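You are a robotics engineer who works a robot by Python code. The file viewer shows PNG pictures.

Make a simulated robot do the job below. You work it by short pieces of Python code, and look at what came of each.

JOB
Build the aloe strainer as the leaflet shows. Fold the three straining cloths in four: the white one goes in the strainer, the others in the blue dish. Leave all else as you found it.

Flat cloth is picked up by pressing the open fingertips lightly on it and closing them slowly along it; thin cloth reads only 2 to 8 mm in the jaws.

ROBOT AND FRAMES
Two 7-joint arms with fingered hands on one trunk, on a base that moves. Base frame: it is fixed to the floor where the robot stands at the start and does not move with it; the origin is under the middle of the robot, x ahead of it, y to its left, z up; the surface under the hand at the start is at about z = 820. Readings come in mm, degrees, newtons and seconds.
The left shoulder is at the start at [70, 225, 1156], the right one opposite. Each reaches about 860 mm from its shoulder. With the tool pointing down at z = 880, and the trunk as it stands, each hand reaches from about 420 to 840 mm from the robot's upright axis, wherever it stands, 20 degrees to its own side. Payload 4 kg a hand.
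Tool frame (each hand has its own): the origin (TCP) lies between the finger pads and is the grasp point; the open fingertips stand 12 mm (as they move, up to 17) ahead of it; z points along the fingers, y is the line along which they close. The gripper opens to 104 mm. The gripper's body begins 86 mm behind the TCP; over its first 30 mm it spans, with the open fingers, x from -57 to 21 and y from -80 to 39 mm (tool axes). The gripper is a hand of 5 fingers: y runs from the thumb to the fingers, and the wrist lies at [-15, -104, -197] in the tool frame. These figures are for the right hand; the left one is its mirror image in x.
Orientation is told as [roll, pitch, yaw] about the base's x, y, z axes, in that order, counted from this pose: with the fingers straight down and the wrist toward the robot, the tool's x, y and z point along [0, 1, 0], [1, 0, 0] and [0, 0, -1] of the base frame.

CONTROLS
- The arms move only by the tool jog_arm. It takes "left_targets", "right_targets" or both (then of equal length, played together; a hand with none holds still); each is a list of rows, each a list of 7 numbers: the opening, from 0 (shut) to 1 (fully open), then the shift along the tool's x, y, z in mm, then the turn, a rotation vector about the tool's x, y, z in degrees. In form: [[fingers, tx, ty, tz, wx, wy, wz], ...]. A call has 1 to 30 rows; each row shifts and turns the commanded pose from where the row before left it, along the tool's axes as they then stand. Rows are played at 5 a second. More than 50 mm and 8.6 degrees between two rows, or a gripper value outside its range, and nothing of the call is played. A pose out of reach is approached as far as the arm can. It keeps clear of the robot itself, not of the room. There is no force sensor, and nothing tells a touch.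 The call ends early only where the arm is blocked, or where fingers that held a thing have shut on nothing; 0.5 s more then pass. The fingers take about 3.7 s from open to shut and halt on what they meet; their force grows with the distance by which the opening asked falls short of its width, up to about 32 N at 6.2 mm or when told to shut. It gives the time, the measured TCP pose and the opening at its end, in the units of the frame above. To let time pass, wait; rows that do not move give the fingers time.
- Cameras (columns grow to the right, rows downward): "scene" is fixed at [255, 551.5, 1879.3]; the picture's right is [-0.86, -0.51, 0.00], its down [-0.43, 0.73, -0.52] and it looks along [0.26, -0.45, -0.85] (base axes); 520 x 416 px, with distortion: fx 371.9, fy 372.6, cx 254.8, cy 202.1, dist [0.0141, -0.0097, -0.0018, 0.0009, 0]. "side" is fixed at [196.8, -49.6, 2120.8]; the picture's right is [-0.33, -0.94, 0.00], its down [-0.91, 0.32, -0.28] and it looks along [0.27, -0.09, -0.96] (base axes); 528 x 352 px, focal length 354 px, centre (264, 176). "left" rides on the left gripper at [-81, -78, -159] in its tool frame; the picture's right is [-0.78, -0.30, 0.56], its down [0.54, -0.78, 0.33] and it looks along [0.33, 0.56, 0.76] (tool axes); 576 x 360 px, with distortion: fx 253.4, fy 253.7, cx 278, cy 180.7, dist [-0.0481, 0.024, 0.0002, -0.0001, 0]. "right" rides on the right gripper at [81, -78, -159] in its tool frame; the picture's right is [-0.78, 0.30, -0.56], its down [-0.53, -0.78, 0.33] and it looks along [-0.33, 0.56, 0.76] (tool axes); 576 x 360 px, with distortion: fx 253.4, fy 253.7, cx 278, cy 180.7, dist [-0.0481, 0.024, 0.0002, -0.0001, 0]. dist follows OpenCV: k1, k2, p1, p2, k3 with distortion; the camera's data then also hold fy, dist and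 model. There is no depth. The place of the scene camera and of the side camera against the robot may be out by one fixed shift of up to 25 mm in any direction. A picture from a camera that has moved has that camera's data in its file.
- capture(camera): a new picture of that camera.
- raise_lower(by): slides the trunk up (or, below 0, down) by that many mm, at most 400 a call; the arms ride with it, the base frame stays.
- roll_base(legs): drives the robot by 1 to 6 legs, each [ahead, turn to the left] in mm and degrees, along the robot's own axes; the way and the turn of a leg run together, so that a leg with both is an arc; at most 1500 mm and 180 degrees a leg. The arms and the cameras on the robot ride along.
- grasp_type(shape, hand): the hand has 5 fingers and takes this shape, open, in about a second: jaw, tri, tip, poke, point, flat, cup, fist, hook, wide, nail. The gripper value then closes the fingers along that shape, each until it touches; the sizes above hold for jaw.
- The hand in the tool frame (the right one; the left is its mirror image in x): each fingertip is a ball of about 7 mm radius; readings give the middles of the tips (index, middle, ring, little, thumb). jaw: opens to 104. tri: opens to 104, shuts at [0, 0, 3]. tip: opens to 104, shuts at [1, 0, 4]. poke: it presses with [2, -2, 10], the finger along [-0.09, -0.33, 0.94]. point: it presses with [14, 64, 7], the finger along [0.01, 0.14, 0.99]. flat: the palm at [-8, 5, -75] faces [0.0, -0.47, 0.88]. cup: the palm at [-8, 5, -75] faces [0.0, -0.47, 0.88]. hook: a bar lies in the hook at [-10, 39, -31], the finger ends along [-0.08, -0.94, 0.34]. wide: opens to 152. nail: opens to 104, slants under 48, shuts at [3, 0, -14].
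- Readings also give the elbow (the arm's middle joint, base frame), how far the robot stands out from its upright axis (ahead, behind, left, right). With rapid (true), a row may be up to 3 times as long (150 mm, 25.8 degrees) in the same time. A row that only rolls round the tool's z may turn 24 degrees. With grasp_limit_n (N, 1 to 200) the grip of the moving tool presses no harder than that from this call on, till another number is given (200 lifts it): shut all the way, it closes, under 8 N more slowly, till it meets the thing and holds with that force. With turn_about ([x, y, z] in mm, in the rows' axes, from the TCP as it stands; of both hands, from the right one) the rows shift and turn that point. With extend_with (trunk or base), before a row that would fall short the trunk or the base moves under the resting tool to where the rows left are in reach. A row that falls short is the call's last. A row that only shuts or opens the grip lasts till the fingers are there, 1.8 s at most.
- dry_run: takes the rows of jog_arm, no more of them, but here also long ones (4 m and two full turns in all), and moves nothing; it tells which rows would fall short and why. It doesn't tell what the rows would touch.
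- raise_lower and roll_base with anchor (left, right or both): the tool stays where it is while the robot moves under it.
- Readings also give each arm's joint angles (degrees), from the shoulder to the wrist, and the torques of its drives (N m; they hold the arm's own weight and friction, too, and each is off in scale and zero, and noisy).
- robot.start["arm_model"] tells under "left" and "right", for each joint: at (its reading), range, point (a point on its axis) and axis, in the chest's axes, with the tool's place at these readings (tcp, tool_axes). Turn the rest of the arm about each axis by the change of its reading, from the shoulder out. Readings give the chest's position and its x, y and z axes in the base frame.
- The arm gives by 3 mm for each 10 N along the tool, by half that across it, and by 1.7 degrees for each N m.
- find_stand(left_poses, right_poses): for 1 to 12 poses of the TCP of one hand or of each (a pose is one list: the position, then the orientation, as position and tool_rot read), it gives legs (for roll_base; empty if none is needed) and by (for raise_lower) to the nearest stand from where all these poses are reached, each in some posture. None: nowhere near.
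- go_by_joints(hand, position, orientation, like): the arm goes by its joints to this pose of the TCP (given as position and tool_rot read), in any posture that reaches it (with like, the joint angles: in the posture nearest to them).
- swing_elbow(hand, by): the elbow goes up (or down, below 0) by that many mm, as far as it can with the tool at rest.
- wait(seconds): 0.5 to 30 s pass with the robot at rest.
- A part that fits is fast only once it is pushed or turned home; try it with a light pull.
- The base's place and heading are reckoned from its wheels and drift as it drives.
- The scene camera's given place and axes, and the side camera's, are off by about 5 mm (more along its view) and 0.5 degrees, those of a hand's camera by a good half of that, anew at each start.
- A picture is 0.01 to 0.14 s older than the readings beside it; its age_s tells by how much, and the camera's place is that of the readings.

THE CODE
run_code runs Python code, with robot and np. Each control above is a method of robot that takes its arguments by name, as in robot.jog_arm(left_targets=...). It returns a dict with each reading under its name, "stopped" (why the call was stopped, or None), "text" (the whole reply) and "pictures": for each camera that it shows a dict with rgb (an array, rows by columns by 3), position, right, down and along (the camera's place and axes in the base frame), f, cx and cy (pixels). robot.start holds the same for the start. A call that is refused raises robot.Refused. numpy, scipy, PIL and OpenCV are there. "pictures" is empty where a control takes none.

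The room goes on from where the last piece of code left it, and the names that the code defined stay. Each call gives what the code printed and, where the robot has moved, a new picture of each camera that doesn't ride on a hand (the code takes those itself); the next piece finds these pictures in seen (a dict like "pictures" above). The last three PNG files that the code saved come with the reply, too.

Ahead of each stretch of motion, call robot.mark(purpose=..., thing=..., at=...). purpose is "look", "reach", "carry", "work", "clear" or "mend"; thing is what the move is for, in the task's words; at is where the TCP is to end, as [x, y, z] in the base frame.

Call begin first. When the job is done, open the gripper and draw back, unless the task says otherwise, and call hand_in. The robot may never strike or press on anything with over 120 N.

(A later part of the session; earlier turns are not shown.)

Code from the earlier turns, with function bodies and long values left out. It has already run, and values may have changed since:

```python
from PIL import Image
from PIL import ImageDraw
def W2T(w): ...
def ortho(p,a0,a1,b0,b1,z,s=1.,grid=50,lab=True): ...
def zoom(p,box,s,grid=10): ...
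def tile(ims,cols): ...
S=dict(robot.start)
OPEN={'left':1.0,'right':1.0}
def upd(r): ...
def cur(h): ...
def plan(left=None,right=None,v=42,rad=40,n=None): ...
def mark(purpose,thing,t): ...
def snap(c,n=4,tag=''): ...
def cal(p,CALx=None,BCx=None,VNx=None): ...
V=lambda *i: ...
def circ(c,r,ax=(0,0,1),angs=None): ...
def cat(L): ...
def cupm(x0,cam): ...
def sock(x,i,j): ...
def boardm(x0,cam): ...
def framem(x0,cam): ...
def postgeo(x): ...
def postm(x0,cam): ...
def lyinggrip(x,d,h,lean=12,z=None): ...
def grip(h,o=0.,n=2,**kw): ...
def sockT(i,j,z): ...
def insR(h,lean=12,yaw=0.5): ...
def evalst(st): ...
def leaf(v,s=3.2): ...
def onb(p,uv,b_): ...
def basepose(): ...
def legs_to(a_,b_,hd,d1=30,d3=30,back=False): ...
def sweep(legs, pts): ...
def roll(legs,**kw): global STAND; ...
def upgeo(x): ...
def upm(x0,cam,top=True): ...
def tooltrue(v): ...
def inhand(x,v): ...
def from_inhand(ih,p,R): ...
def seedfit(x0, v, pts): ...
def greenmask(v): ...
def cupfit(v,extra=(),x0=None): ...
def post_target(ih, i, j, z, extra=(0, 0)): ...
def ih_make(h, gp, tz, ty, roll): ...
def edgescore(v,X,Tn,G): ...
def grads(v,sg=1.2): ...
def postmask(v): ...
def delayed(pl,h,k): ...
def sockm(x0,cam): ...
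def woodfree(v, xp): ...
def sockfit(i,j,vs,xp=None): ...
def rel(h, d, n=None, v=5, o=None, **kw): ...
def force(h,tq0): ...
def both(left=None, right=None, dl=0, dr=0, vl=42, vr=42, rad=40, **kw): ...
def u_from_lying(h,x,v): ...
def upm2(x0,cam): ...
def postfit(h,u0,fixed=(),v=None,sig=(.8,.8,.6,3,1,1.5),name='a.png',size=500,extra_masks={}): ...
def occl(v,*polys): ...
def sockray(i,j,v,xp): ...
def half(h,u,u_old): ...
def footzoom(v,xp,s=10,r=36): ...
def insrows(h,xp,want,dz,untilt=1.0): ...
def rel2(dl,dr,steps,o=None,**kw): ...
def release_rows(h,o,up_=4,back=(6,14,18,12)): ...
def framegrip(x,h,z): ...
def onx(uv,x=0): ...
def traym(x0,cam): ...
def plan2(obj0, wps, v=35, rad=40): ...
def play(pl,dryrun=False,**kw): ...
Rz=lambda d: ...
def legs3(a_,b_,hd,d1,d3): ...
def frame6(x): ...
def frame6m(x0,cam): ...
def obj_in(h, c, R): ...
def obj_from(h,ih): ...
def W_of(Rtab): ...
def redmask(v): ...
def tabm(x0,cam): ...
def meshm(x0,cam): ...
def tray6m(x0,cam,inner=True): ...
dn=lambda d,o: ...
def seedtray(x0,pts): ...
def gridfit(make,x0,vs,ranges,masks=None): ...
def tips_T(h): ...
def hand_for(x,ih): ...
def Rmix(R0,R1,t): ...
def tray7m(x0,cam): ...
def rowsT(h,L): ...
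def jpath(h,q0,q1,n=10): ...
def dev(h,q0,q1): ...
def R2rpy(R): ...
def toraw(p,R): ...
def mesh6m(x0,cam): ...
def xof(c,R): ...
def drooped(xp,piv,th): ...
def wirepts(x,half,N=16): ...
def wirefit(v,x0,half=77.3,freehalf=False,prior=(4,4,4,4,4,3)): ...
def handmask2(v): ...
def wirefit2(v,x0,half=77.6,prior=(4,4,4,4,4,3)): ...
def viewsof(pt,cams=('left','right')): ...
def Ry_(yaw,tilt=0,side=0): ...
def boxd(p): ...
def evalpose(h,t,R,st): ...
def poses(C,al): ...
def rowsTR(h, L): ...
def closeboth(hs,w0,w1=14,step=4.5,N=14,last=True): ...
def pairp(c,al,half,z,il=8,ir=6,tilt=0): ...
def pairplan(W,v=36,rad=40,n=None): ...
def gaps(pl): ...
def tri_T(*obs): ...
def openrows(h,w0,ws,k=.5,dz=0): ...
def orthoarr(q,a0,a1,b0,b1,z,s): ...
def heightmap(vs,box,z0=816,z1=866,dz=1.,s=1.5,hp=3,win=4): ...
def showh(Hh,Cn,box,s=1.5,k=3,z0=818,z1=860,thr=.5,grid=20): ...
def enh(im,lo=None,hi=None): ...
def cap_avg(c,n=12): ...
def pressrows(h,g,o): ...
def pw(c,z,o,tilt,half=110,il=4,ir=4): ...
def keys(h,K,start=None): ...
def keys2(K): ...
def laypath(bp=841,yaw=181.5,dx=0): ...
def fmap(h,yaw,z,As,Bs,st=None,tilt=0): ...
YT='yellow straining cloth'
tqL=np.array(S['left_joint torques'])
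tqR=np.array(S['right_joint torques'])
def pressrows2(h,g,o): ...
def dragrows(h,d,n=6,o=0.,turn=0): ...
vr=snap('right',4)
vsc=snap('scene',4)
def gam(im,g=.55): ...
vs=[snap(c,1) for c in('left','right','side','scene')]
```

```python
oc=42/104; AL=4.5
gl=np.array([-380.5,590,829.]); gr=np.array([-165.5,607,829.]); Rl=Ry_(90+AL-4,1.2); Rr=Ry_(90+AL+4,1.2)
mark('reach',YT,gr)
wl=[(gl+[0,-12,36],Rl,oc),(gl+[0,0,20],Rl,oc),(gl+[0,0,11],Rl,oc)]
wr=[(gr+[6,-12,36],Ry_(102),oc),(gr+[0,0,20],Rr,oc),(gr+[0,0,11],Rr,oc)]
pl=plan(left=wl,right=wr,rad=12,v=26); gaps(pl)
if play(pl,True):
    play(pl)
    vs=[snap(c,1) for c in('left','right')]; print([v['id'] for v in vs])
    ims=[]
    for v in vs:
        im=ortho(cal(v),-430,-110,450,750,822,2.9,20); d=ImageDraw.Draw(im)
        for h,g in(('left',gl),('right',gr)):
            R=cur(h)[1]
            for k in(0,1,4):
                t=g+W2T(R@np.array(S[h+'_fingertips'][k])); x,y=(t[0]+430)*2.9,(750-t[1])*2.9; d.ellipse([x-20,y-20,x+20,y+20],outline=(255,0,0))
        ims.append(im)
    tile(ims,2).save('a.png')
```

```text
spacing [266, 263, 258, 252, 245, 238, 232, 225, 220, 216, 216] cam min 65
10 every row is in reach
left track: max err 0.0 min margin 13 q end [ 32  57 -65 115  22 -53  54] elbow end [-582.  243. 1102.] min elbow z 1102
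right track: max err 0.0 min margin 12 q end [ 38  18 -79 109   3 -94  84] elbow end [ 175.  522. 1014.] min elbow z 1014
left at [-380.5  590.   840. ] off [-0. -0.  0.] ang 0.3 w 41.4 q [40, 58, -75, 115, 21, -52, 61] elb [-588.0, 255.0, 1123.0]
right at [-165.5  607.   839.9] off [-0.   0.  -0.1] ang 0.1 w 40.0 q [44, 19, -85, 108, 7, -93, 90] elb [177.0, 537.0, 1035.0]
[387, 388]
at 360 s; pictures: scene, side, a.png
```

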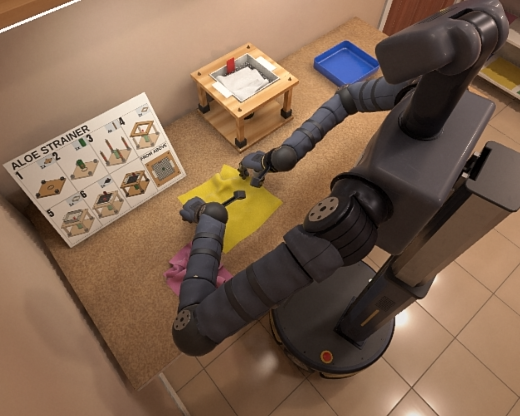

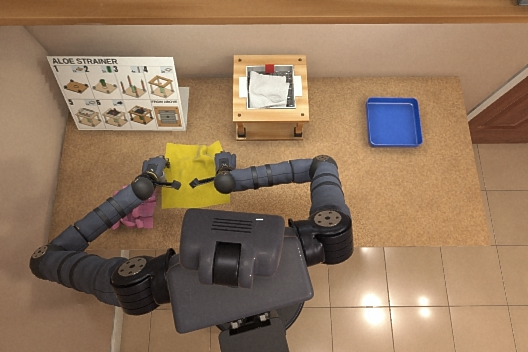

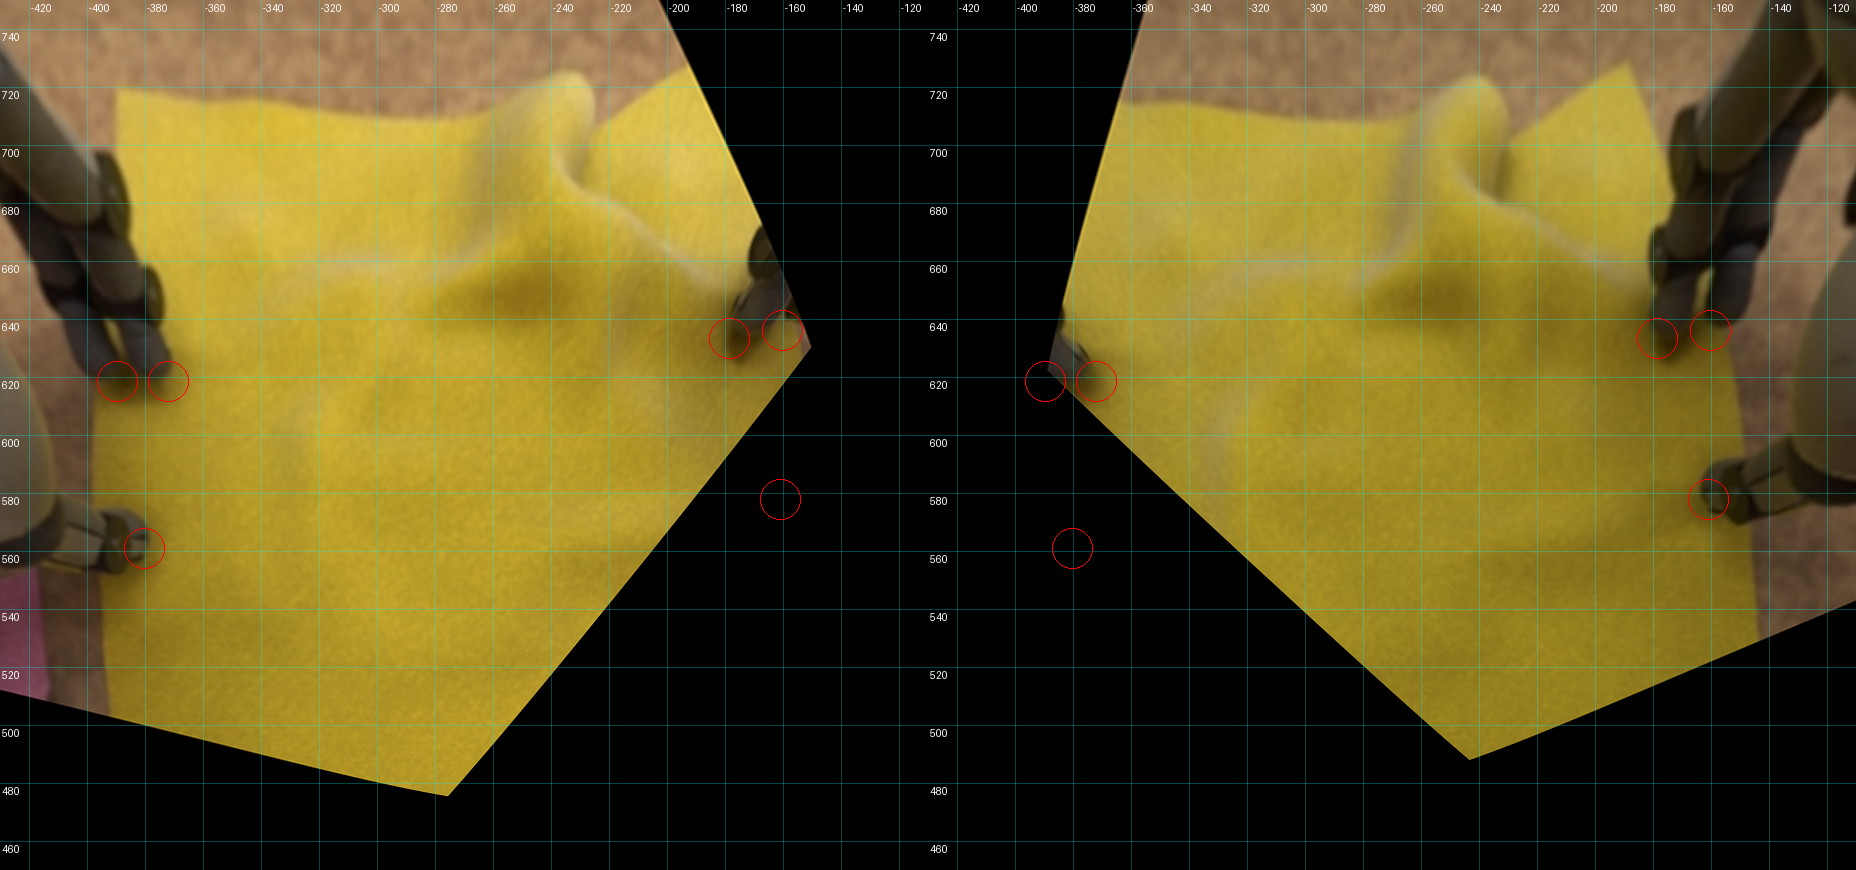

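```python
tqL=np.array(S['left_joint torques']); tqR=np.array(S['right_joint torques'])
gr=np.array([-167.5,607,829.])
upd(robot.jog_arm(left_targets=pressrows('left',gl,oc),right_targets=pressrows('right',gr,oc)))
print(cur('left')[0],cur('right')[0],force('left',tqL),force('right',tqR))
mark('work',YT,gr)
closeboth(('left','right'),42,24,step=6,last=False)
upd(robot.jog_arm(left_targets=[[0,0,0,0,0,0,0]],right_targets=[[0,0,0,0,0,0,0]],grasp_limit_n=14)); OPEN['left']=OPEN['right']=0
for h in('left','right'): print(h,S[h+'_width'],[S[h+'_fingertips'][k] for k in(0,1,4)])
vs=[snap(c,1) for c in('left','right','side','scene')]; print([v['id'] for v in vs])
tile([ortho(cal(v),-450,-70,420,760,822,2.45,20) for v in vs],2).save('a.png')
```

```text
[-380.1  589.7  833.3] [-168.2  606.7  832.9] [-0.3 -4.4  9.3] [ 3.4 -2.2  9.4]
STOPPED: stopped in row 1 (right hand): the held thing left the tool; the commanded pose is now the measured one
left w 36.4 [[-8.9, 24.9, 4.7], [9.9, 25.1, 3.8], [-0.1, -25.8, 3.0]] [-380.8  592.3  833.3]
right w 40.3 [[9.5, 27.7, 4.0], [-8.5, 24.9, 3.1], [-0.1, -30.8, 2.9]] [-168.8  609.1  833. ]
left 0.0 [[-10.2, 1.7, 4.2], [8.0, 2.6, 4.5], [0.3, -9.1, 3.8]]
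right 34.6 [[8.7, 25.4, 4.2], [-8.5, 24.9, 3.1], [-0.1, -25.9, 2.8]]
[389, 390, 391, 392]
at 367 s; pictures: scene, side, a.png
```

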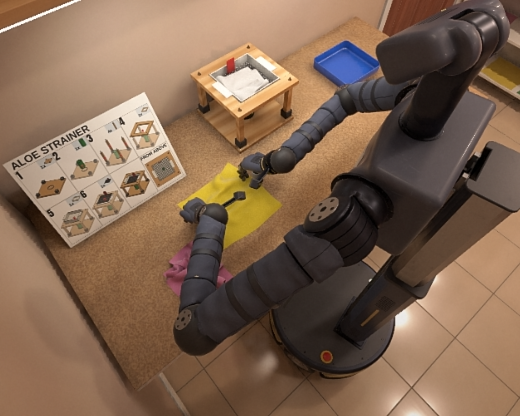

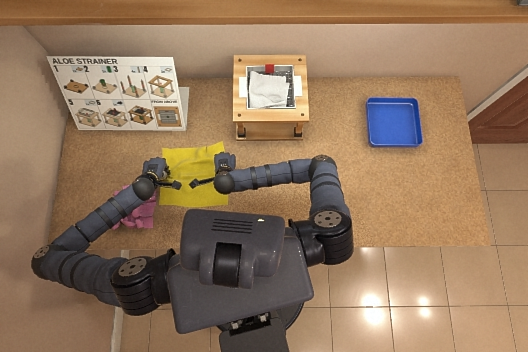

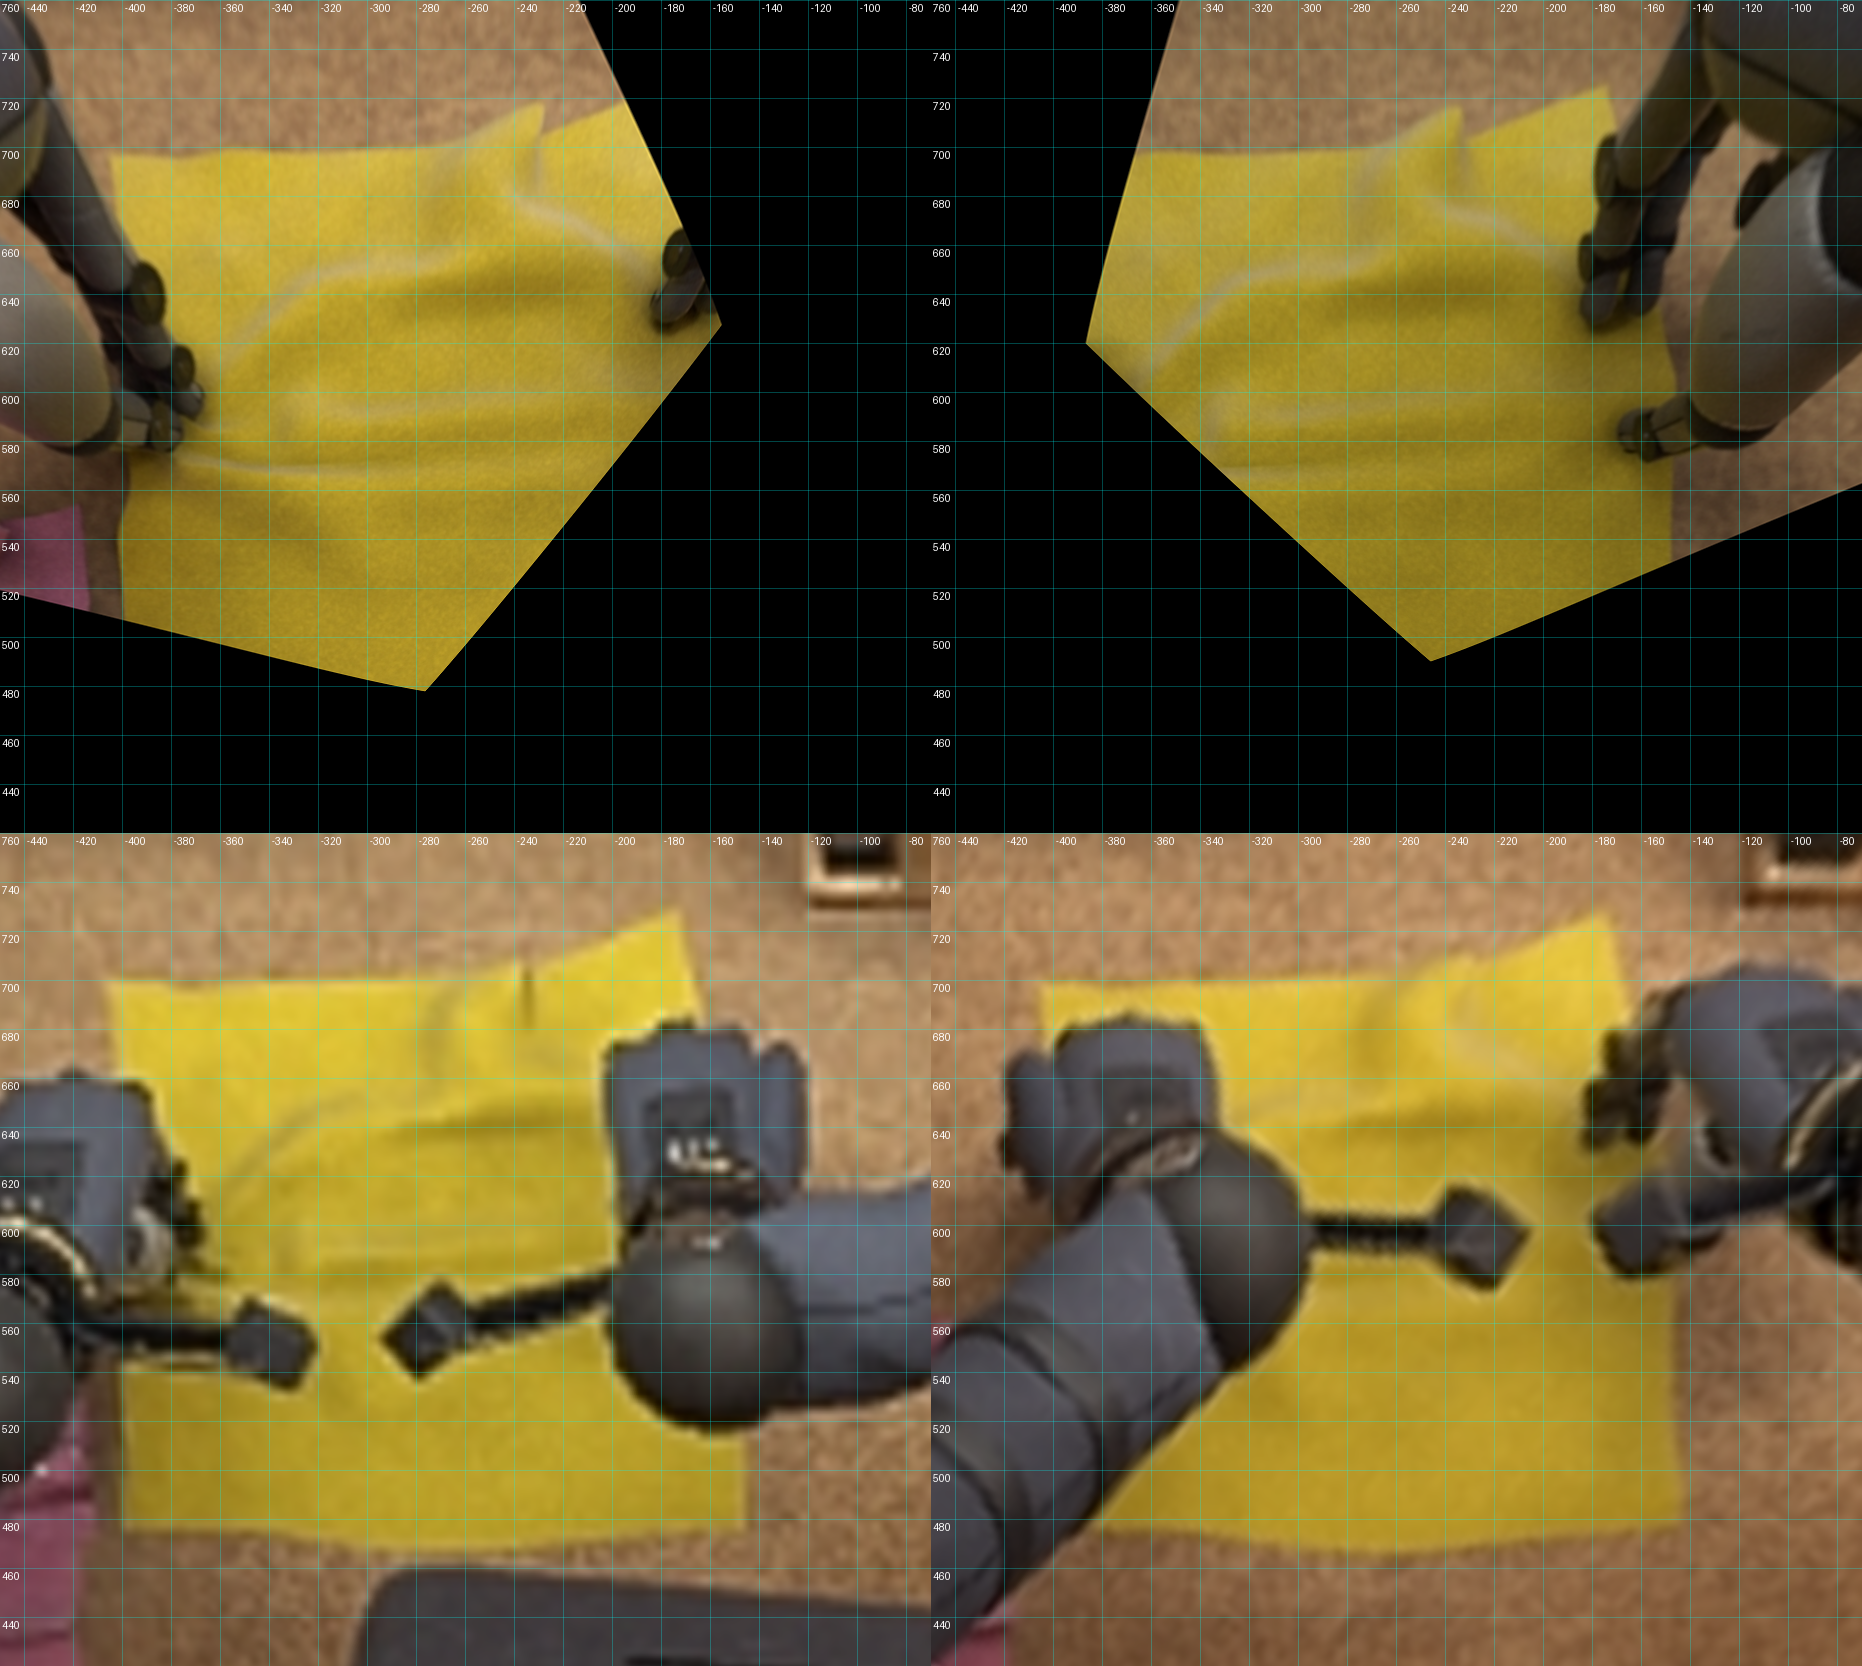

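```python
print(S['text'][:1500])
print(force('left',tqL),force('right',tqR))
tile([gam(zoom(V(389)[0],(220,140,380,290),6,0),.7),gam(zoom(V(390)[0],(200,140,360,290),6,0),.7)],2).save('a.png')
```

```text
t: 367.1
left_position: [679.5, 161.2, 834.1]
left_tool_rot: [0.0, -1.6, -19.1]
left_width: 0.0
left_shape: tri
left_fingertips: [[-10.2, 1.7, 4.2], [8.0, 2.6, 4.5], [25.1, -3.6, -66.6], [37.8, -6.0, -69.8], [0.3, -9.1, 3.8]]
left_joint angles: [39.8, 57.8, -75.4, 114.4, 20.0, -50.9, 60.7]
left_joint torques: [9.21, 3.8, 3.87, 3.38, 0.1, 0.27, -0.03]
left_elbow: [435.0, 470.0, 1119.0]
right_position: [624.1, -43.8, 833.3]
right_tool_rot: [0.2, -1.4, -11.3]
right_width: 34.6
right_shape: tri
right_fingertips: [[8.7, 25.4, 4.2], [-8.5, 24.9, 3.1], [-25.3, -7.1, -56.3], [-36.1, -8.3, -61.5], [-0.1, -25.9, 2.8]]
right_joint angles: [44.0, 18.7, -86.3, 107.0, 6.7, -92.1, 90.9]
right_joint torques: [10.41, 0.14, 3.44, 3.52, -0.38, -0.18, -0.21]
right_elbow: [450.0, -342.0, 1035.0]
left joints allow a turn about the tool's z of: [30.0, -120.0]
right joints allow a turn about the tool's z of: [40.0, -80.0]
trunk travel left (down, up): [-758.0, 182.0]
robot x, y, heading: [190.3, -2.5, -5.8]
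stands out: [520.0, 270.0, 570.0, 370.0]
chest position: [189.3, -2.6, 1263.4]
chest axes: [[0.9951, -0.0987, 0.0007], [0.0987, 0.9951, 0.0001], [-0.0007, 0.0, 1.0]]
[ 0.9 -2.2  5.7] [ 1.5 -0.9  3.6]
at 367 s; pictures: a.png
```

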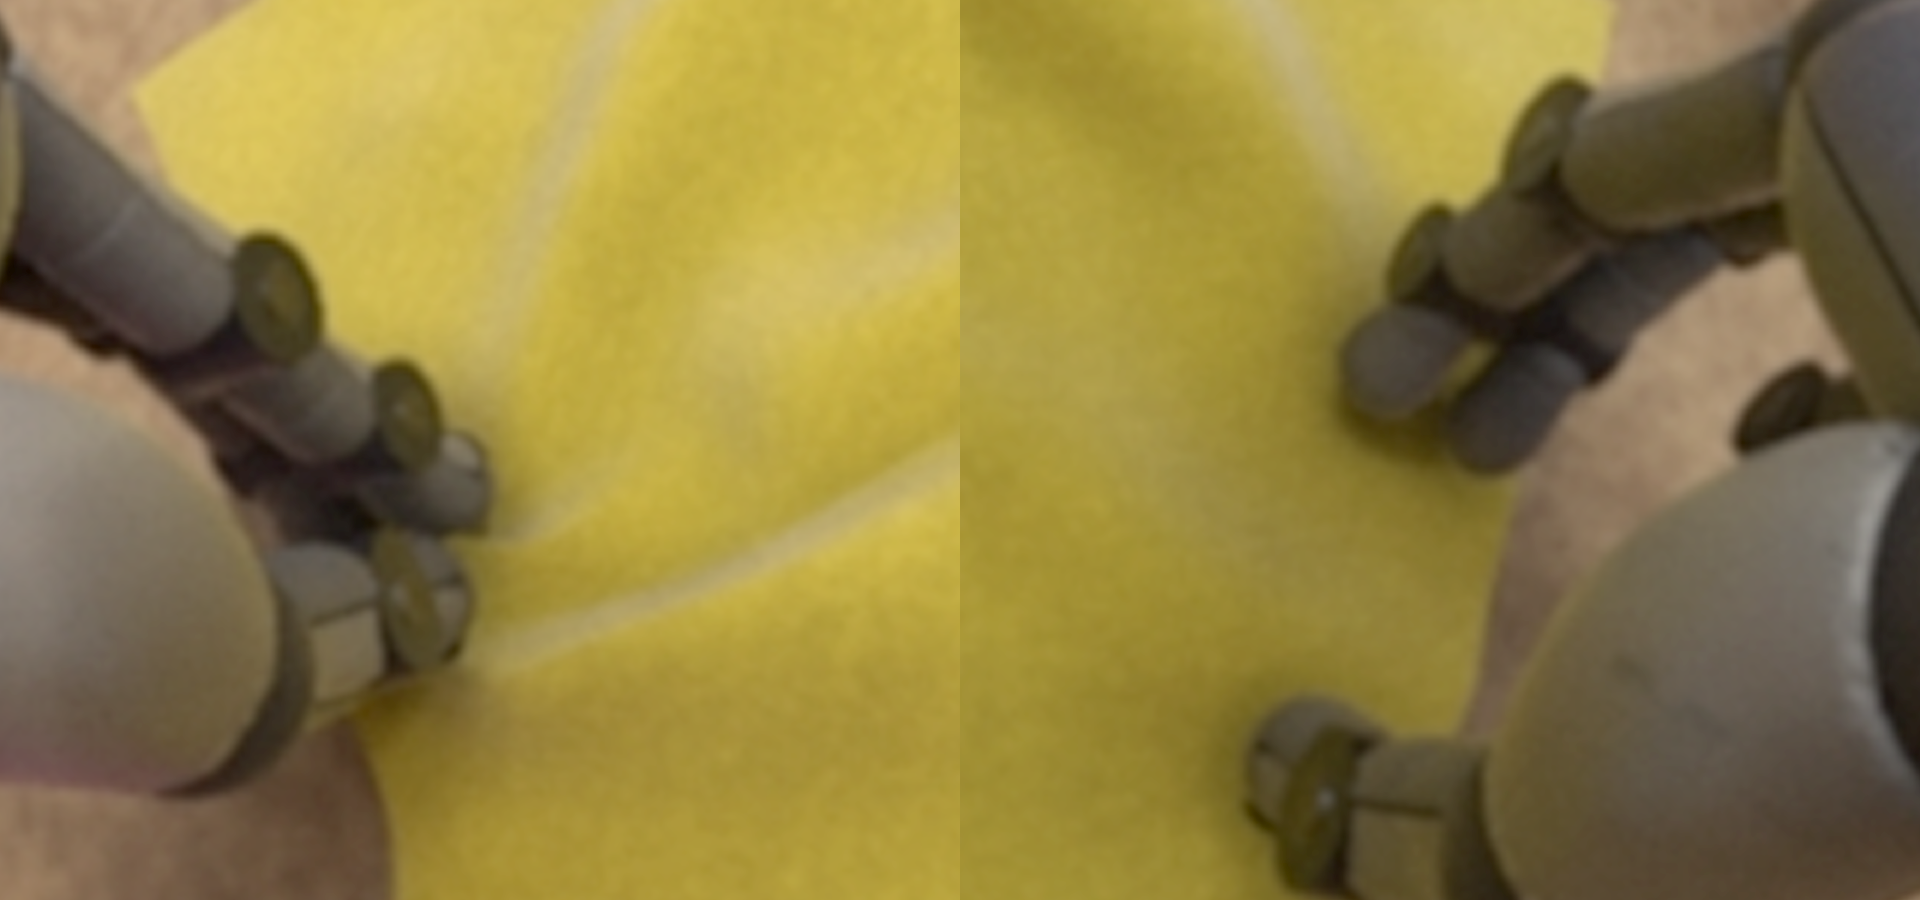

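```python
tile([enh(ortho(cal(V(389)[0]),-430,-300,510,710,822,4.6,20)),enh(ortho(cal(V(390)[0]),-240,-110,530,730,822,4.6,20)),enh(ortho(cal(V(388)[0]),-240,-110,530,730,822,4.6,20))],3).save('a.png')
box=(-400,-160,530,730)
Hh,Cn=heightmap(V(389,390),box,z0=816,z1=856); showh(Hh,Cn,box,z0=818,z1=846,thr=.3).save('b.png')
```

```text
at 367 s; pictures: a.png, b.png
```

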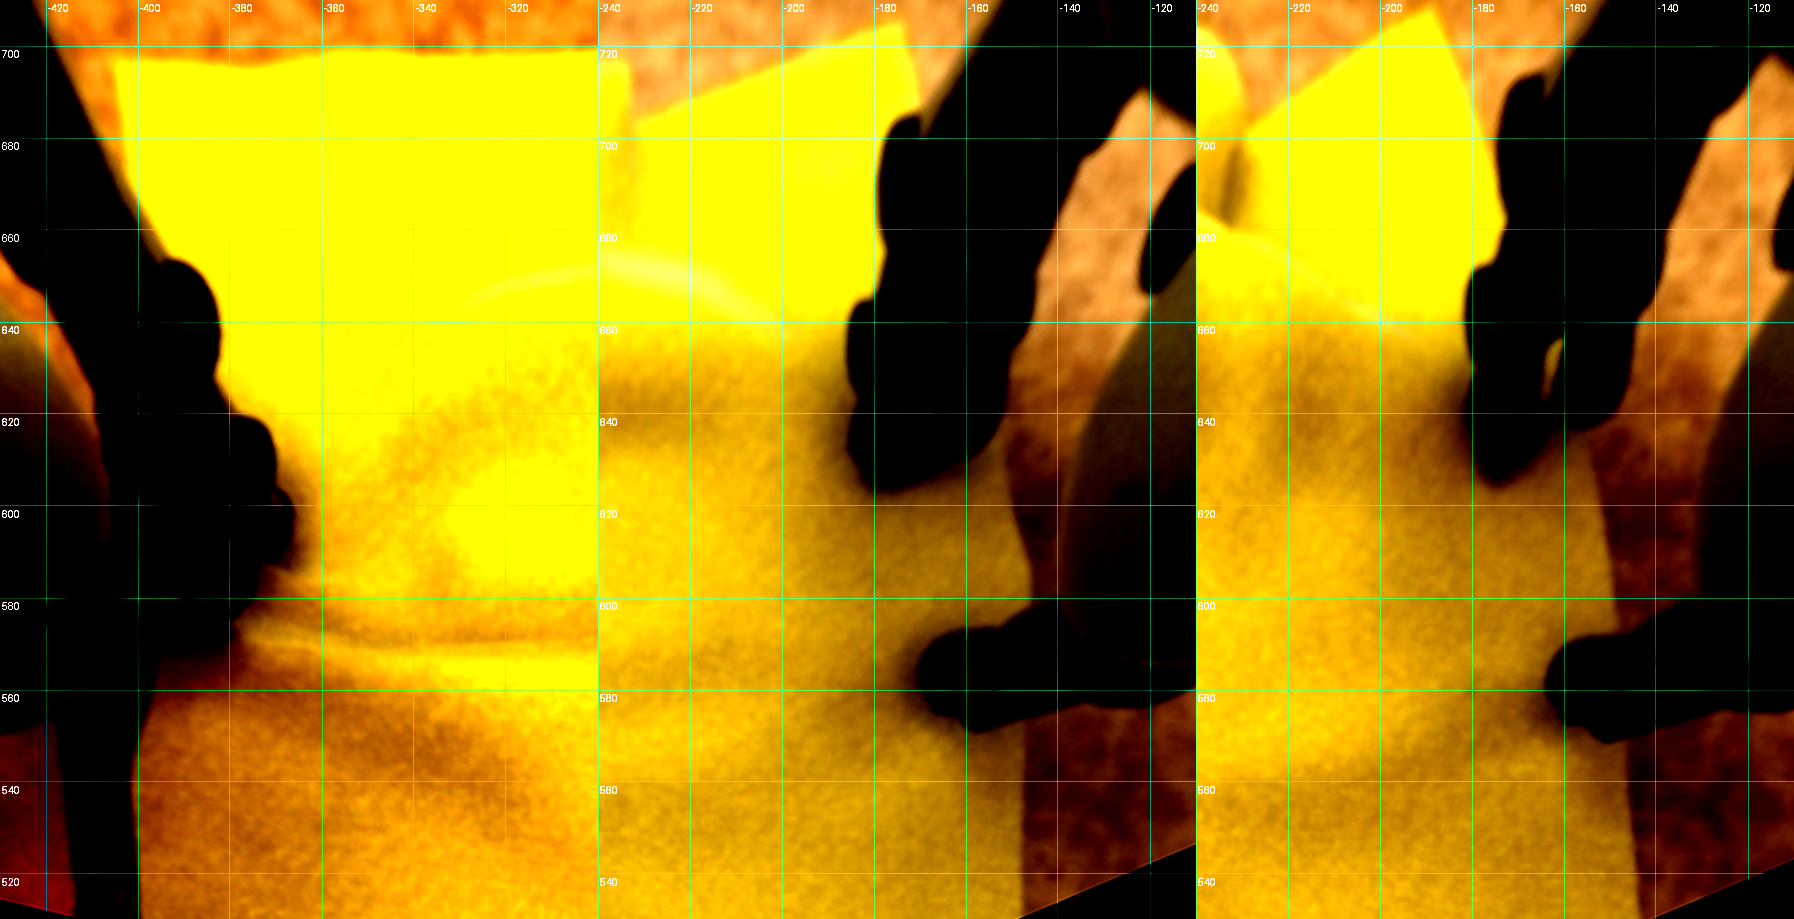

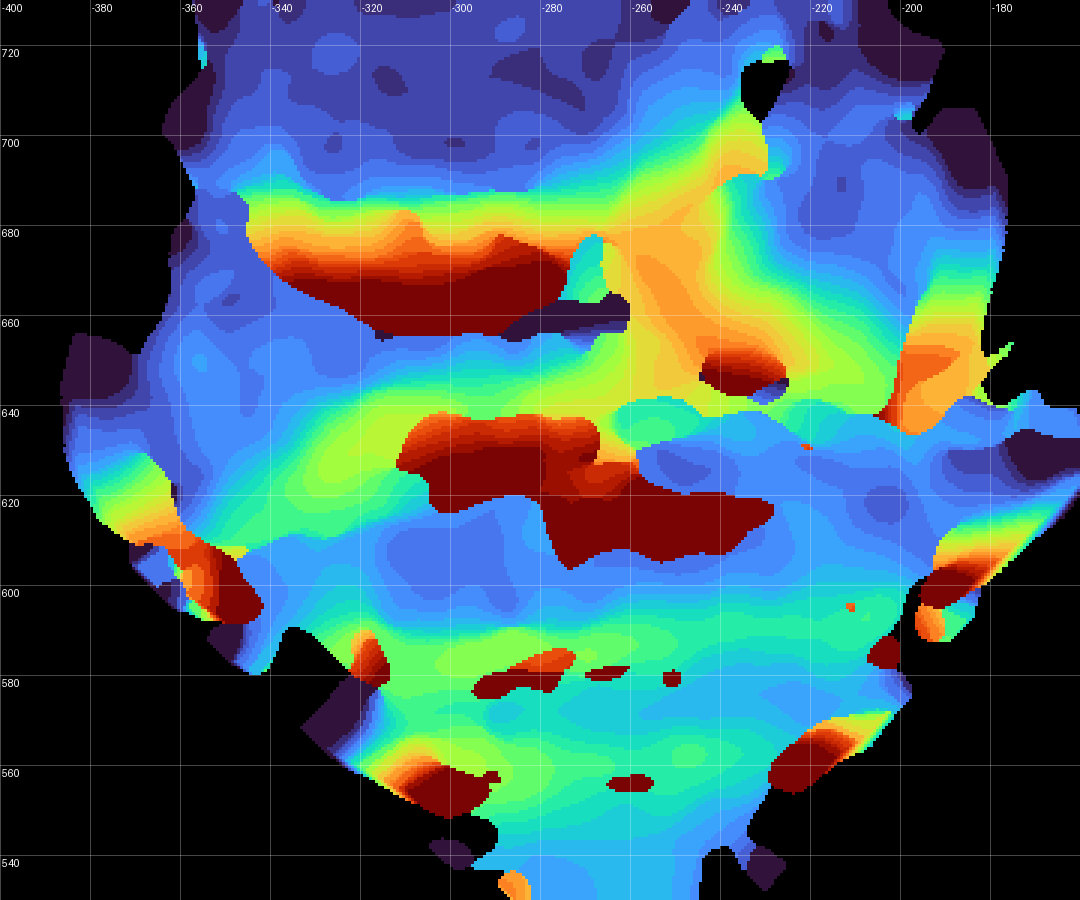

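```python
ol,orr=58/104,70/104
gl=np.array([-379,571,830.]); gr=np.array([-168,603.5,830.]); Rl=Ry_(90.5,1.6); Rr=Ry_(97.5,1.6)
pL,RL=cur('left'); pR,RR=cur('right'); OPEN['right']=S['right_width']/104
mark('mend',YT,gr)
pl={'left':keys('left',[(2,pL+[0,0,18],RL,.08),(7,gl+[0,0,24],Rl,ol),(2,gl+[0,0,12],Rl,ol)]),
    'right':keys('right',[(2,pR+[0,0,18],RR,OPEN['right']+.02),(7,gr+[0,0,24],Rr,orr),(2,gr+[0,0,12],Rr,orr)])}; gaps(pl)
if play(pl,True):
    r=play(pl); print(r['stopped'])
    vs=[snap(c,1) for c in('left','right','side')]; print([v['id'] for v in vs])
def showtips(vs,G,box=(-430,-110,450,750),s=2.9,z=822):
    ims=[]
    for v in vs:
        im=ortho(cal(v),*box,z,s,20); d=ImageDraw.Draw(im)
        for h,g in G.items():
            R=cur(h)[1]
            for k in(0,1,4):
                t=g+W2T(R@np.array(S[h+'_fingertips'][k])); x,y=(t[0]-box[0])*s,(box[3]-t[1])*s; r_=7*s; d.ellipse([x-r_,y-r_,x+r_,y+r_],outline=(255,0,0))
        ims.append(im)
    return tile(ims,2)
showtips(vs,{'left':gl,'right':gr}).save('a.png')
```

```text
spacing [212, 212, 212, 212, 213, 213, 213, 213, 213, 213, 213, 213] cam min 62
11 every row is in reach
left track: max err 0.0 min margin 24 q end [ 30  59 -65 119  19 -53  57] elbow end [-587.  229. 1108.] min elbow z 1108
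right track: max err 0.0 min margin 18 q end [ 41  18 -82 109   4 -95  88] elbow end [ 170.  532. 1023.] min elbow z 1023
left at [-379.2  570.8  839.5] off [-0.2 -0.2 -2.5] ang 0.1 w 56.2 q [38, 60, -75, 119, 18, -52, 62] elb [-592.0, 242.0, 1125.0]
right at [-168.4  604.5  840.5] off [-0.4  1.  -1.5] ang 0.1 w 71.3 q [44, 18, -86, 108, 6, -95, 91] elb [172.0, 536.0, 1033.0]
None
[393, 394, 395]
at 370 s; pictures: scene, side, a.png
```

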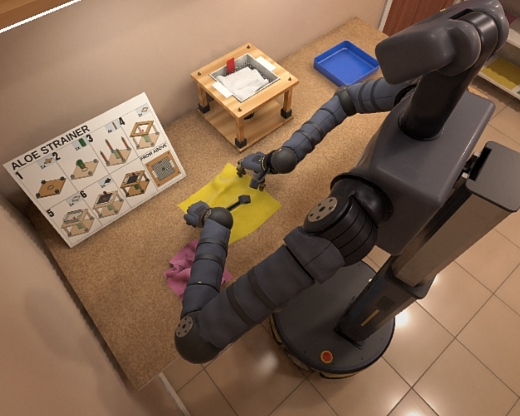

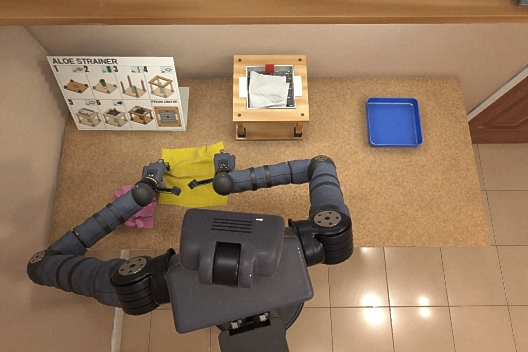

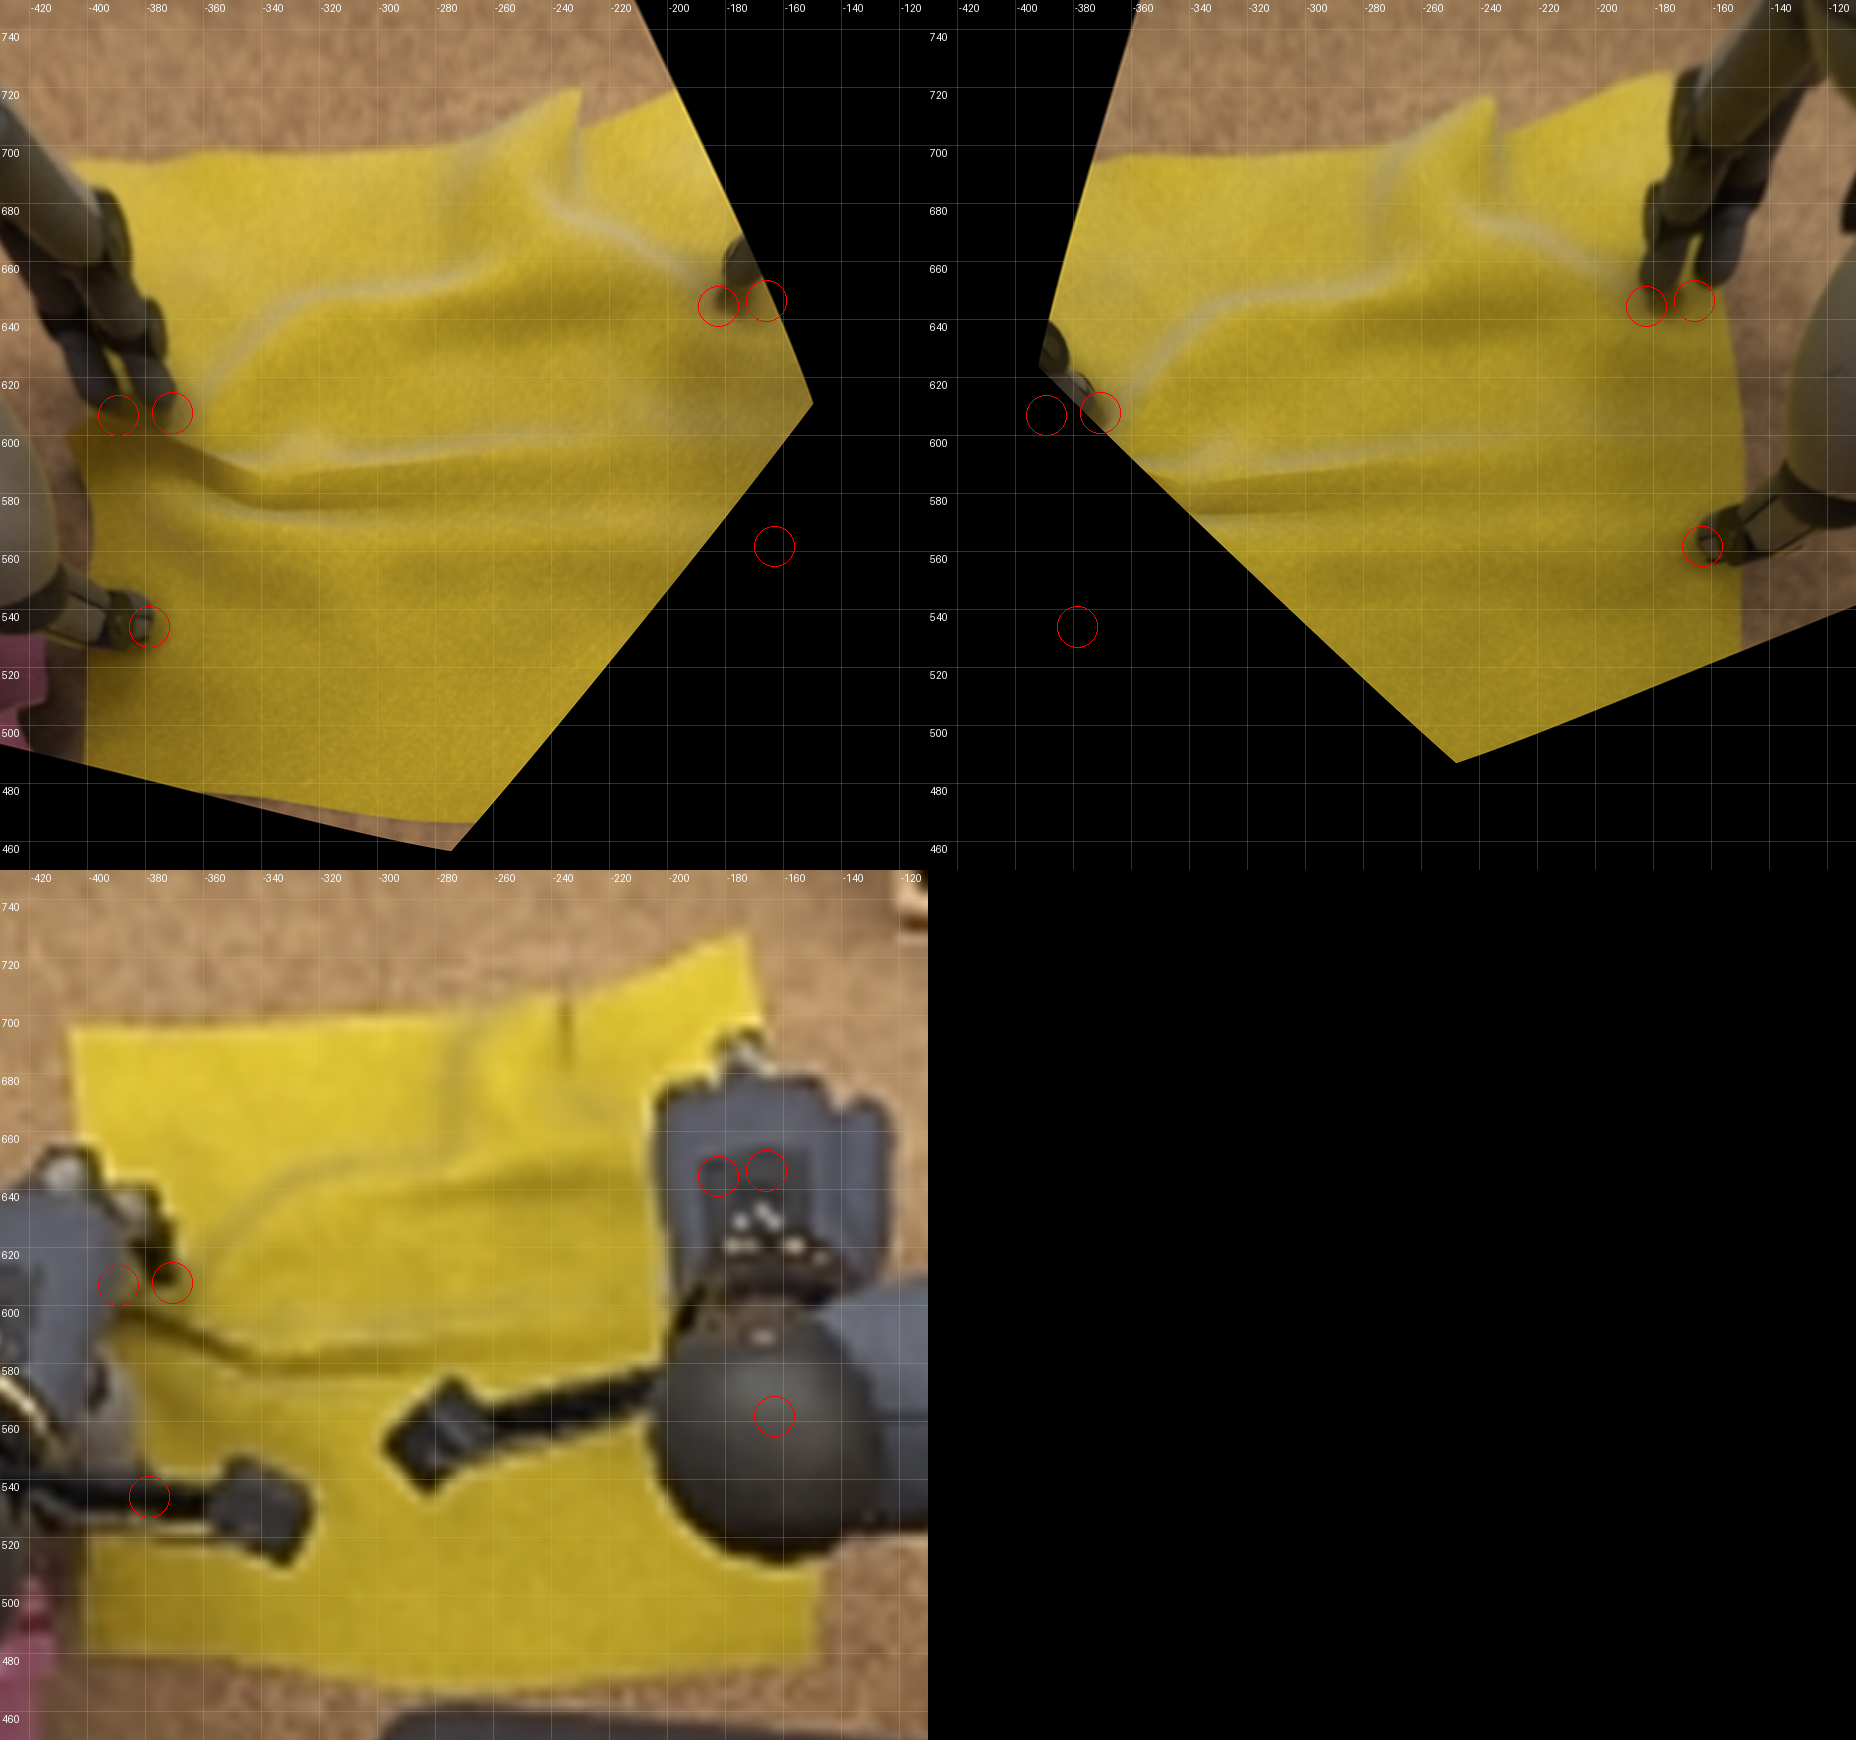

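```python
tqL=np.array(S['left_joint torques']); tqR=np.array(S['right_joint torques'])
gl=np.array([-381,586,830.4]); gr=np.array([-168,603.5,830.4])
def pressrows3(h,g,o):
    d=g-cur(h)[0]; return rowsT(h,[(o,[d[0]*.6,d[1]*.6,0]),(o,[d[0]*.4,d[1]*.4,d[2]*.3]),(o,[0,0,d[2]*.45]),(o,[0,0,d[2]*.25])])
r=upd(robot.jog_arm(left_targets=pressrows3('left',gl,ol),right_targets=pressrows3('right',gr,orr),grasp_limit_n=20))
print(cur('left')[0],cur('right')[0],force('left',tqL),force('right',tqR),r['stopped'])
mark('work',YT,gr)
wl_=np.linspace(58,26,8)[1:]; wr_=np.linspace(70,26,8)[1:]
r=upd(robot.jog_arm(left_targets=[[float(w/104),0,0,0,0,0,0] for w in wl_],right_targets=[[float(w/104),0,0,0,0,0,0] for w in wr_])); OPEN['left']=OPEN['right']=.25
print(r['stopped'])
for h in('left','right'): print(h,S[h+'_width'],[S[h+'_fingertips'][k] for k in(0,1,4)],cur(h)[0])
vs=[snap(c,1) for c in('left','right')]; print([v['id'] for v in vs])
tile([gam(zoom(vs[0],(200,110,400,290),4.7,0),.7),gam(zoom(vs[1],(180,110,380,290),4.7,0),.7)],2).save('a.png')
```

```text
[-380.5  586.4  833.2] [-168.1  603.3  832.9] [-0.8  0.3  2.6] [ 1.6 -1.1  5.3] None
STOPPED: stopped in row 3 (left hand): the held thing left the tool; the commanded pose is now the measured one
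stopped in row 3 (left hand): the held thing left the tool; the commanded pose is now the measured one
left 46.1 [[-9.2, 29.7, 3.9], [9.4, 28.9, 4.1], [0.1, -33.9, 3.4]] [-381.   587.2  833.2]
right 55.1 [[8.4, 32.7, 3.1], [-9.0, 32.4, 3.7], [-0.1, -39.2, 2.6]] [-168.1  605.   833.1]
[396, 397]
at 373 s; pictures: scene, side, a.png
```

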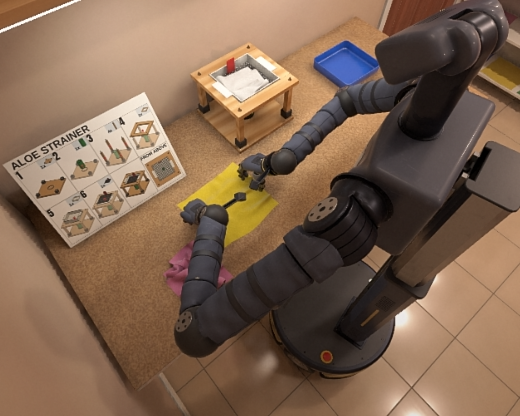

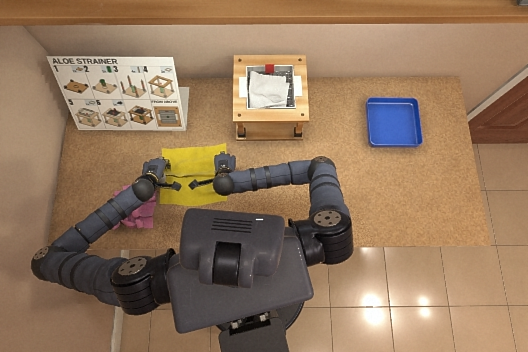

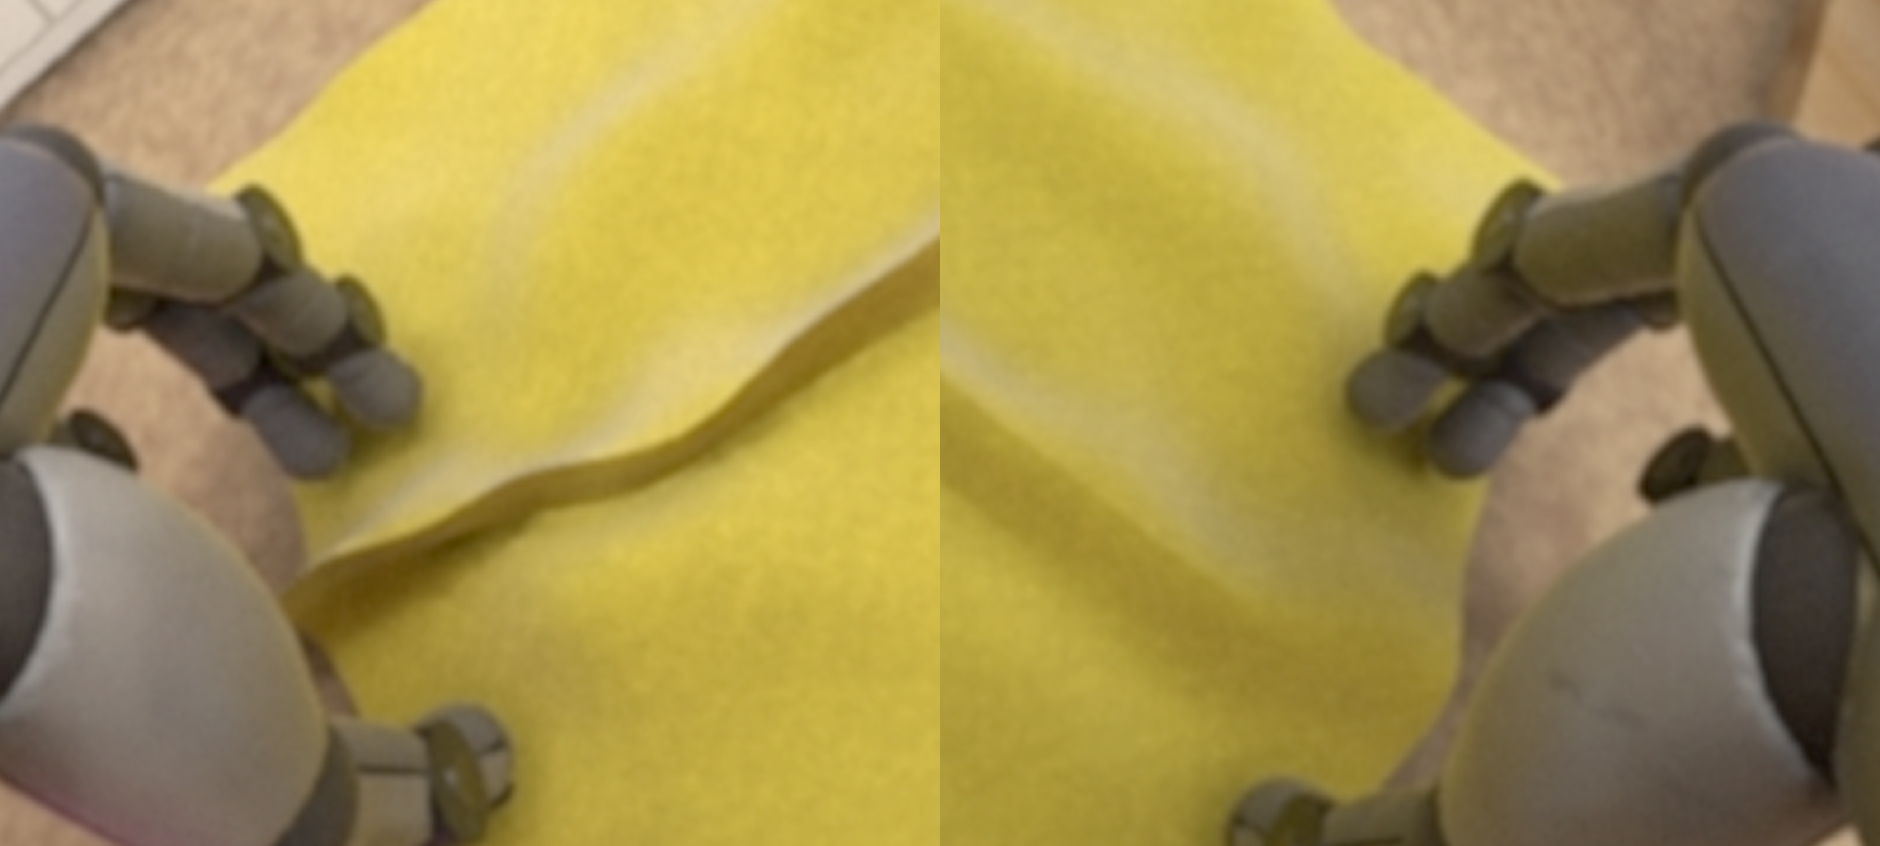

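```python
def closeon(hs,dz=1.5,N=14,tries=3):
    for k in range(tries):
        A={}
        n=max(1,int(np.ceil((max(S[h+'_width'] for h in hs)-22)/9)))
        for h in hs:
            w0=S[h+'_width']; ws=np.linspace(w0,min(22,w0),n+1)[1:]
            A[h+'_targets']=[[float(w/104),0,0,float(dz if i==0 else 0),0,0,0] for i,w in enumerate(ws)]+[[0,0,0,0,0,0,0]]
        r=upd(robot.jog_arm(**A,grasp_limit_n=N))
        for h in hs: OPEN[h]=0; print(h,S[h+'_width'],[S[h+'_fingertips'][k] for k in(0,1,4)],cur(h)[0])
        if not r['stopped']: break
    return r
closeon(('left','right'),1.8,16)
vs=[snap(c,1) for c in('left','right','side')]; print([v['id'] for v in vs])
tile([gam(zoom(vs[0],(200,110,400,290),4.7,0),.7),gam(zoom(vs[1],(180,110,380,290),4.7,0),.7)],2).save('a.png')
tile([ortho(cal(v),-450,-110,450,750,822,2.7,20) for v in vs],2).save('b.png')
```

```text
left 12.6 [[-6.8, 11.1, 3.1], [8.7, 8.7, 0.8], [-2.1, -2.4, -1.7]] [-380.9  587.1  831.4]
right 14.0 [[8.5, 11.0, 3.4], [-8.8, 10.9, 2.3], [1.9, -3.5, -0.6]] [-168.2  604.7  831.6]
[398, 399, 400]
at 377 s; pictures: scene, side, a.png, b.png
```

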